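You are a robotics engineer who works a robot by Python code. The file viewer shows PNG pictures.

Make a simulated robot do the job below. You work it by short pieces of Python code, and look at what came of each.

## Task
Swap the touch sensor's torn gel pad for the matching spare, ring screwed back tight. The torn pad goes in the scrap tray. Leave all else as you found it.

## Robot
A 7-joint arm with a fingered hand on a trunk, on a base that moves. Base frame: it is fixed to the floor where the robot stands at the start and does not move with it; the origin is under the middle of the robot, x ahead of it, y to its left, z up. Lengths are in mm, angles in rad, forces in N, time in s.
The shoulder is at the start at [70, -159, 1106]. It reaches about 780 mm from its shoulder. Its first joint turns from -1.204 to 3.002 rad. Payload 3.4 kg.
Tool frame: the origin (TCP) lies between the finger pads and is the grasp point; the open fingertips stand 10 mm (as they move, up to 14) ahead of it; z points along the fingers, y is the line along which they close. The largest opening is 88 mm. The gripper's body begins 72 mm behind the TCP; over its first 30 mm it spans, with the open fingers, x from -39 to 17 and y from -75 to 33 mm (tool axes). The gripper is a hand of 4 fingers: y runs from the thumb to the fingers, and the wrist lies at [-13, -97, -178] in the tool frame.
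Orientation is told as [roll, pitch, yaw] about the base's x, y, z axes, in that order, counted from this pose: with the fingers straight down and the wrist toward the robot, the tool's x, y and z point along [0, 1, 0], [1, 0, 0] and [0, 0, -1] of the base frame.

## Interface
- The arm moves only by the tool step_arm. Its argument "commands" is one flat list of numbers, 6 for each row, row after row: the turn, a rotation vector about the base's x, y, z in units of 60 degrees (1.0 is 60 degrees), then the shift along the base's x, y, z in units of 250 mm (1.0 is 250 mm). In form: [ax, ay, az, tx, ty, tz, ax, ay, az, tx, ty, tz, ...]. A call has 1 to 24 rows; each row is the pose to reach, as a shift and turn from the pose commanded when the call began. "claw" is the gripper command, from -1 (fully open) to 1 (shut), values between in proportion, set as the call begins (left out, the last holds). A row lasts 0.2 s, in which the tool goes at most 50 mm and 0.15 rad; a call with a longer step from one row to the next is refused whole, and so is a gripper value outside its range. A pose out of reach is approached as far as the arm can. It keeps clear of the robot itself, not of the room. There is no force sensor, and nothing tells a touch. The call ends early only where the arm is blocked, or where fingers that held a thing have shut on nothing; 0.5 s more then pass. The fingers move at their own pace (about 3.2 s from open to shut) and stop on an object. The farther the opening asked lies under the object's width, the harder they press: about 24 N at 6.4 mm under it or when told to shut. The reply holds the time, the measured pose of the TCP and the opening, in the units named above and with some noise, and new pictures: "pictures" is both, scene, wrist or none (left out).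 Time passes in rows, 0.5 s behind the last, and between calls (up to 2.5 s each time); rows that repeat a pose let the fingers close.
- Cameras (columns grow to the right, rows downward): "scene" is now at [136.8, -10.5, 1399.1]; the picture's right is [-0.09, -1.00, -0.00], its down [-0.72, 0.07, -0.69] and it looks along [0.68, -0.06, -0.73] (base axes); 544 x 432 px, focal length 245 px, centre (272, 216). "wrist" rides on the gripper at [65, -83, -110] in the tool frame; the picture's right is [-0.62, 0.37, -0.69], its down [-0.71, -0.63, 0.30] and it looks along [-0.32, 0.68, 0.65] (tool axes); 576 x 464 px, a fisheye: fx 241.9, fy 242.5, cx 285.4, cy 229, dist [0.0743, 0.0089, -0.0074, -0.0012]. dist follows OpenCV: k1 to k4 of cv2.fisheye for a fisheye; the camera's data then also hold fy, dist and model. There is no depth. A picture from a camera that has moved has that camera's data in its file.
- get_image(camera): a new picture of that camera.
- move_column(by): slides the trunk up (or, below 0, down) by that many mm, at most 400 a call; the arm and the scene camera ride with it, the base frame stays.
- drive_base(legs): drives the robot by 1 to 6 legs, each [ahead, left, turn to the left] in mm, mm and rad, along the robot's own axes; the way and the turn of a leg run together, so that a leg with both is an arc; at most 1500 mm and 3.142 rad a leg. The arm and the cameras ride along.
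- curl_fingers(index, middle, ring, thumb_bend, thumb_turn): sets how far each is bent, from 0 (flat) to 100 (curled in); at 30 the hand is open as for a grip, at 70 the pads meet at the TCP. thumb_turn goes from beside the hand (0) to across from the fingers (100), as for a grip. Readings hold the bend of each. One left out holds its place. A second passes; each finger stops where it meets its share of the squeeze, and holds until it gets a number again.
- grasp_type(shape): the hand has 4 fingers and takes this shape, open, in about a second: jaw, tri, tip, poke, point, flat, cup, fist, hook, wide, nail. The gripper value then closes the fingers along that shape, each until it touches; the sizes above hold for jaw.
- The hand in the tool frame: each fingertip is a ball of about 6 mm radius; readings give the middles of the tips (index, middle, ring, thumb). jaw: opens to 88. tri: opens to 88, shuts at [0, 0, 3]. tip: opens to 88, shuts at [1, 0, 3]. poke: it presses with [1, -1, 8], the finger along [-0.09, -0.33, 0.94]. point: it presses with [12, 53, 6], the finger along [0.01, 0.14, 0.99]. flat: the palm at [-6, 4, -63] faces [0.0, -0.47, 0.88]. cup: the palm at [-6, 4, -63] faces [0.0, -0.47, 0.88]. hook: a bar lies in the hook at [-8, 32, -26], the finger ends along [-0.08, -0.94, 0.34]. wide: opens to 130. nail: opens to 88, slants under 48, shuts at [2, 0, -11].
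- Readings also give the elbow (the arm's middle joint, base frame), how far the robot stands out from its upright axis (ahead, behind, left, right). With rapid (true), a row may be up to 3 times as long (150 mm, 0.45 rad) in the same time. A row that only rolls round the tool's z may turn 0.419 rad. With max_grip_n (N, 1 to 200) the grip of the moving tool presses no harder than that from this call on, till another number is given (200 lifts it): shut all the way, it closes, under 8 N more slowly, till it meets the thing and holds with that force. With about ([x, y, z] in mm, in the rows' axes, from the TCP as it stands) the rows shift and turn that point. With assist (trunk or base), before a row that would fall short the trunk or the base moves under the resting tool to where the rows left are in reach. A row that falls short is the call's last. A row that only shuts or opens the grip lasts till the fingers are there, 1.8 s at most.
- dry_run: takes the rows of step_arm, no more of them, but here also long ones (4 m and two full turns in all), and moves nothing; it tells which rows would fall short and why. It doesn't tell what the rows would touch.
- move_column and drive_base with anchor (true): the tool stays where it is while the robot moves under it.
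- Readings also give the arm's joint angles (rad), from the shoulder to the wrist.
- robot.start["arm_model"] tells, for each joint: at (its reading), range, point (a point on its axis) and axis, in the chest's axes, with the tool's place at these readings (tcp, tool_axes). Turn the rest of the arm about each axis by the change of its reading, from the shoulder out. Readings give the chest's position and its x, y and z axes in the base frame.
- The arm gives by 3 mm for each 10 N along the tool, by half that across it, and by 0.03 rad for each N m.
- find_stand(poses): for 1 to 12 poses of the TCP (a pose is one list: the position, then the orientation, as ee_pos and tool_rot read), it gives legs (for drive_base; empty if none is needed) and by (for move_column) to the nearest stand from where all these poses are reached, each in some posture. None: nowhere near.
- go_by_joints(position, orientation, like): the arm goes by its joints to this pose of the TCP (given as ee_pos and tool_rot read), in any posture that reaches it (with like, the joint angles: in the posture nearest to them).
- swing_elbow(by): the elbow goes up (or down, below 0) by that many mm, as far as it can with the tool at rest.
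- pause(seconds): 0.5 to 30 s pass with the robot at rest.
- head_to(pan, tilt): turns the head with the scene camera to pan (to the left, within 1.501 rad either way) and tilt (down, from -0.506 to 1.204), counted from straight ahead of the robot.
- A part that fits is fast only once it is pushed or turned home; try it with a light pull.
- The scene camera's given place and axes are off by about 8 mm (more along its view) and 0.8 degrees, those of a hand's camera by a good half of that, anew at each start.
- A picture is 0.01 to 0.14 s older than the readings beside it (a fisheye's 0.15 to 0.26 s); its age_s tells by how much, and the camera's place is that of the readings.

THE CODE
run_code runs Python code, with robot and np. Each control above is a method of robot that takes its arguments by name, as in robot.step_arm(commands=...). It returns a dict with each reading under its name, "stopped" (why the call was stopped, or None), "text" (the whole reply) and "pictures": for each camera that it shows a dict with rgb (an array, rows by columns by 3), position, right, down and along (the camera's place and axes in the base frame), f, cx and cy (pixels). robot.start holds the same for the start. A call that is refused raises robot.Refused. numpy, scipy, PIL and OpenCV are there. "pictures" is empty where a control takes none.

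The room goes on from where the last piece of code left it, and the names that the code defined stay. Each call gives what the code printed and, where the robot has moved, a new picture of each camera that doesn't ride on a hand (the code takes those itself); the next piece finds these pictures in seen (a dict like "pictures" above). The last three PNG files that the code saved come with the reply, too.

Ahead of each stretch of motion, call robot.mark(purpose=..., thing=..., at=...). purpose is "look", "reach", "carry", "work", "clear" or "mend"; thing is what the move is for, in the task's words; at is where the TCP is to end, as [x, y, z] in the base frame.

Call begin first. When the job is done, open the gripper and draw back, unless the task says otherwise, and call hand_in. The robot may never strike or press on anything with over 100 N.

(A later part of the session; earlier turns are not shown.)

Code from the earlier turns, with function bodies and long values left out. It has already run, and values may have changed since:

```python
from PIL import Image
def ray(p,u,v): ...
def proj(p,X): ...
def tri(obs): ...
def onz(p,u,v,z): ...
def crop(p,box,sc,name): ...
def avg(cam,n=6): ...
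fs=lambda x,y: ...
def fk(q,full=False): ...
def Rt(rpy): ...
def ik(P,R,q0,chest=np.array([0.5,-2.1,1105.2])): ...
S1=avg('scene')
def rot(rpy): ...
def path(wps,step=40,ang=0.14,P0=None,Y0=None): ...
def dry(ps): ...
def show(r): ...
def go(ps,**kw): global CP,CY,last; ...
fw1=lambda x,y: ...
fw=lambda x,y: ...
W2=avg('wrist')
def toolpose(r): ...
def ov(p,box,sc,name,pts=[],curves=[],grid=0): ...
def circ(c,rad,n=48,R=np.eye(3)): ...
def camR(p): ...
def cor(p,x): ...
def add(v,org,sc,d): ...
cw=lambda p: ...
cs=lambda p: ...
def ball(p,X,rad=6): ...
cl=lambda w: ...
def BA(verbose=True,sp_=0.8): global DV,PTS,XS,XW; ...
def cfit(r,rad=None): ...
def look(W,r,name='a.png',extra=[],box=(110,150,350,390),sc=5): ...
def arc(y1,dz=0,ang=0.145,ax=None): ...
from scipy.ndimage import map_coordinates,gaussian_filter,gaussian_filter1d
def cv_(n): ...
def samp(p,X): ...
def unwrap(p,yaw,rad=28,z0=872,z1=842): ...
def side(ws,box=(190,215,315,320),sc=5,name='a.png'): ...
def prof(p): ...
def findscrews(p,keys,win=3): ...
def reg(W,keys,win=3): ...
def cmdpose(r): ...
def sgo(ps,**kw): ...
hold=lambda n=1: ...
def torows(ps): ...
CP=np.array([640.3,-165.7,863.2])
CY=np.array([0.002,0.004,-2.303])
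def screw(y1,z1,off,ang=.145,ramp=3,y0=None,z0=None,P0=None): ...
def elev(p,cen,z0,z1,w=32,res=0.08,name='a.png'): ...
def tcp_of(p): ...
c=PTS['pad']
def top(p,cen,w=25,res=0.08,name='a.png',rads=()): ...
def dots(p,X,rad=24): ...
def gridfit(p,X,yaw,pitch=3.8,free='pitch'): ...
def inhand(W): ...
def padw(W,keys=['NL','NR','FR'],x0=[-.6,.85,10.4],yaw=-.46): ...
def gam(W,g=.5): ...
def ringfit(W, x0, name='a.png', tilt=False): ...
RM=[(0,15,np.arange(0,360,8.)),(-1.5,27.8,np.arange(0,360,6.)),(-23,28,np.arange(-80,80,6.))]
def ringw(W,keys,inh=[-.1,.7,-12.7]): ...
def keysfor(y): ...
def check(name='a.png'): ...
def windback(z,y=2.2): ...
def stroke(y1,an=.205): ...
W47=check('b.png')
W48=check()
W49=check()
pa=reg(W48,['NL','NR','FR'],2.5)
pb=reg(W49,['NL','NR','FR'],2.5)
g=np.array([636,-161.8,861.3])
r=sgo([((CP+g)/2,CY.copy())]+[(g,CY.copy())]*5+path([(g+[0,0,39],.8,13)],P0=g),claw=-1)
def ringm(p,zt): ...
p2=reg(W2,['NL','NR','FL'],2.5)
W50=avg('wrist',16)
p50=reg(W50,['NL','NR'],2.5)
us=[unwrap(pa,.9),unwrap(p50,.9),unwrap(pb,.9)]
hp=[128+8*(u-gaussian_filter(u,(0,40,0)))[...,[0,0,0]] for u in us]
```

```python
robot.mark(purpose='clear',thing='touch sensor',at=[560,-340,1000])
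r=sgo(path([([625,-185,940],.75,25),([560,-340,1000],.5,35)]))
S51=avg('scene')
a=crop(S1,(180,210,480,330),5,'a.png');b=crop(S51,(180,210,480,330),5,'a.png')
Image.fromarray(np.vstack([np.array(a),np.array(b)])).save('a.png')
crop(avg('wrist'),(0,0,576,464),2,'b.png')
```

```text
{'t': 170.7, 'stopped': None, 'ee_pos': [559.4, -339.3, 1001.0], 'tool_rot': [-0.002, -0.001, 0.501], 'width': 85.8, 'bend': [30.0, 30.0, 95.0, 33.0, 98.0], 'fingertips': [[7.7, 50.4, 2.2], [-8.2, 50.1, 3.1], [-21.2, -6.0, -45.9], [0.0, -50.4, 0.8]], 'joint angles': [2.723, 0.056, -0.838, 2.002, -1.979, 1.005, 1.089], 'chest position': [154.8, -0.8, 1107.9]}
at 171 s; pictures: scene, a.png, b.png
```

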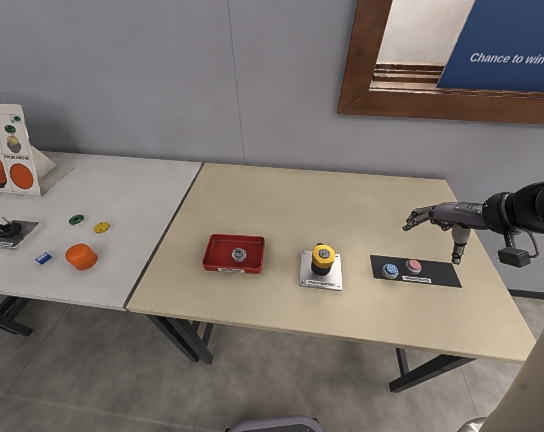

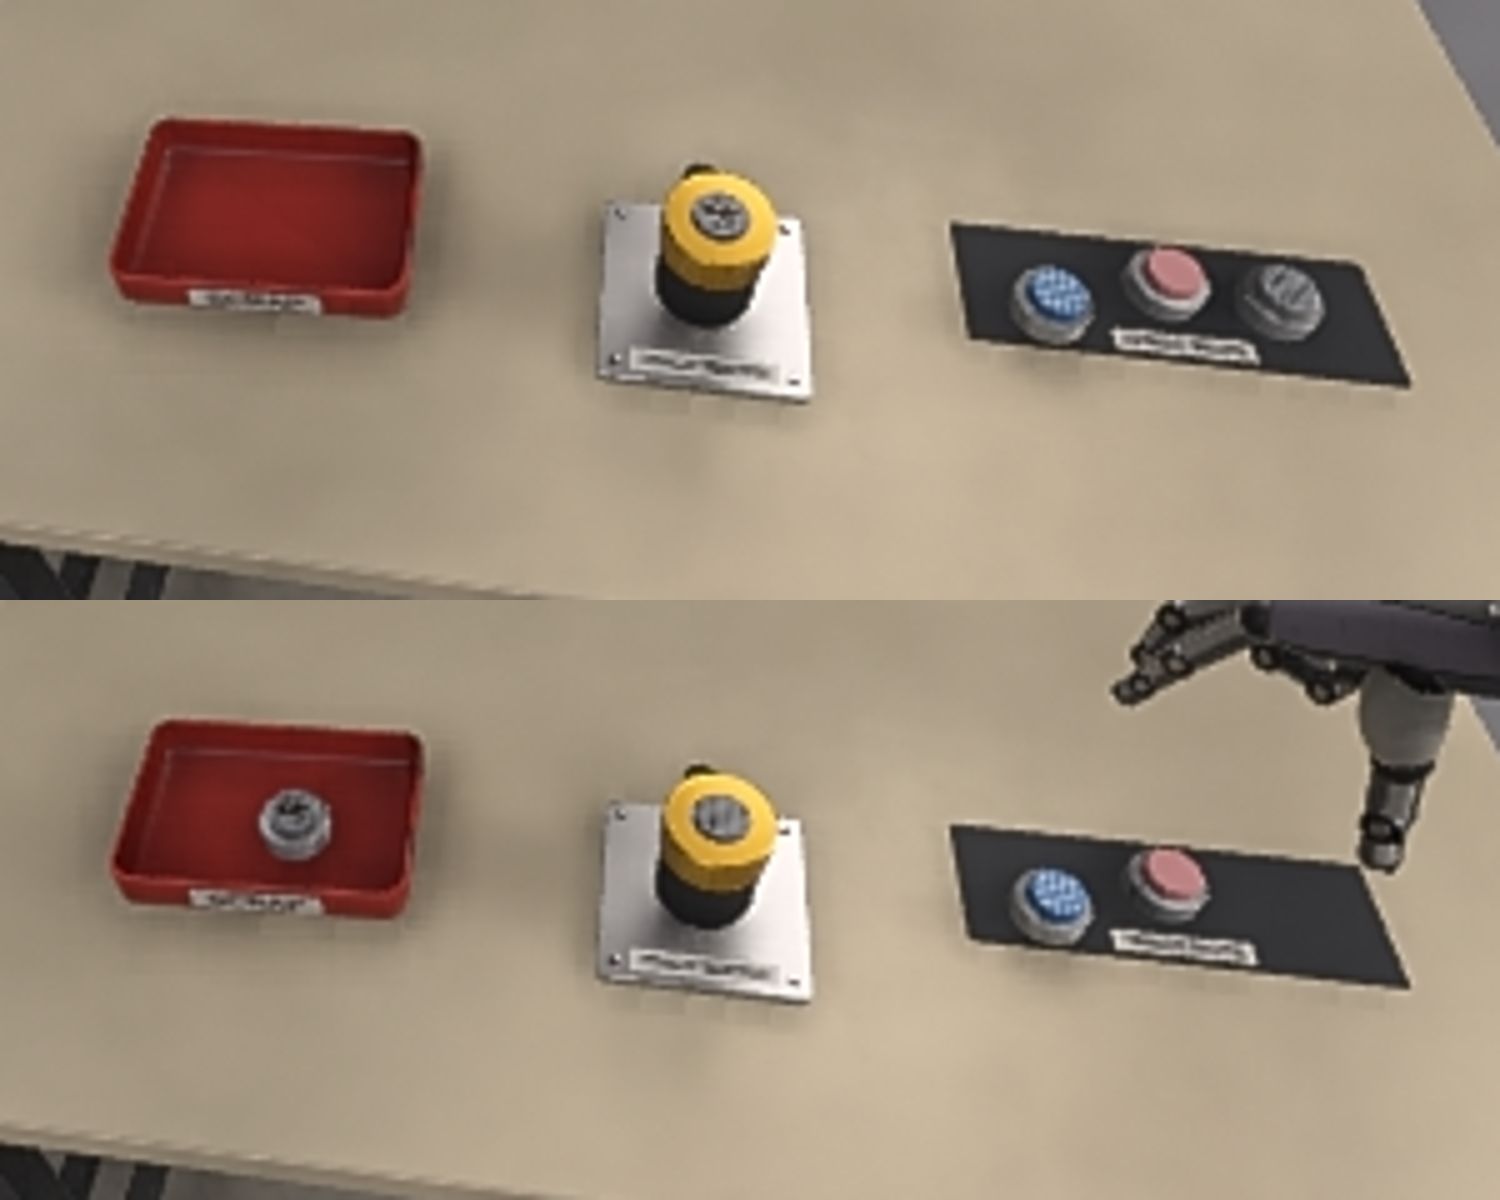

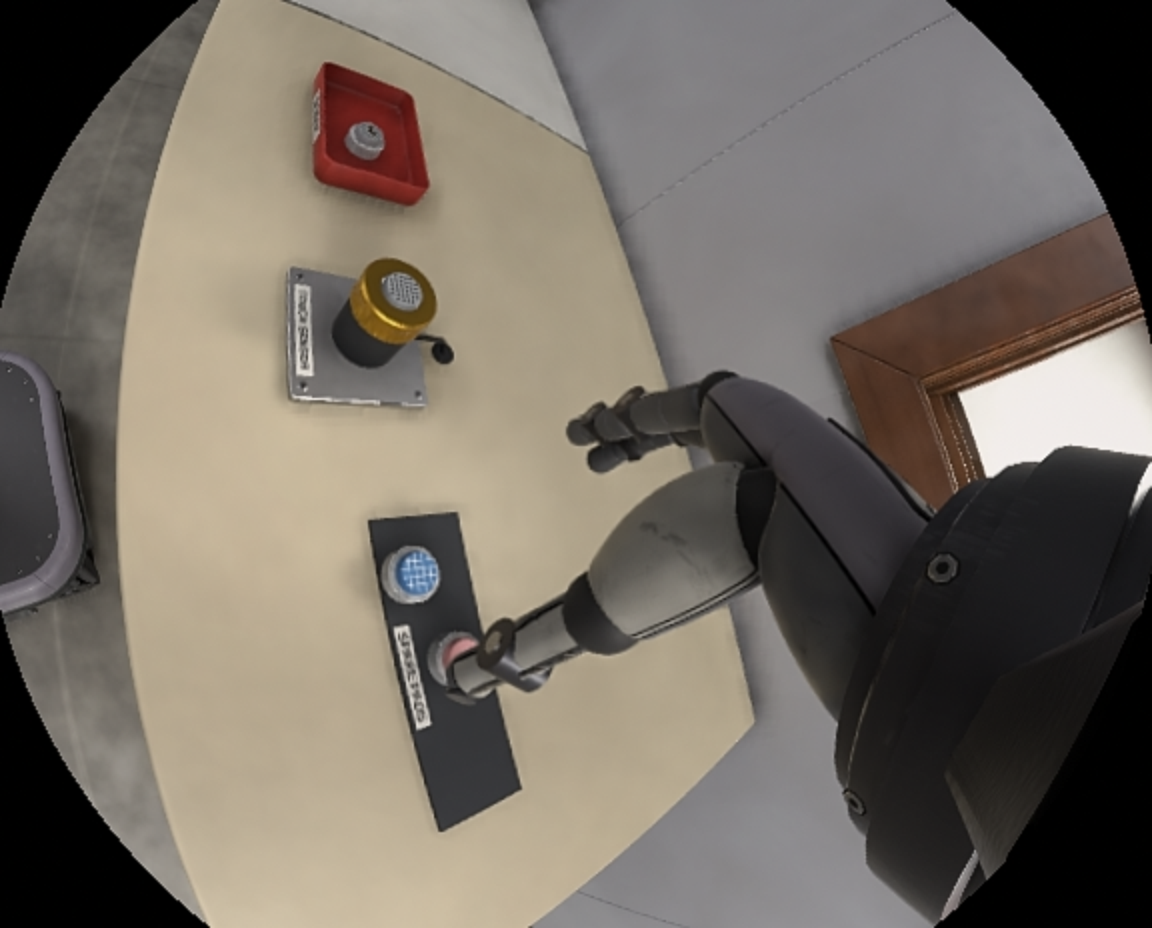

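Request:
hand_in()

```text
Handed in.
```

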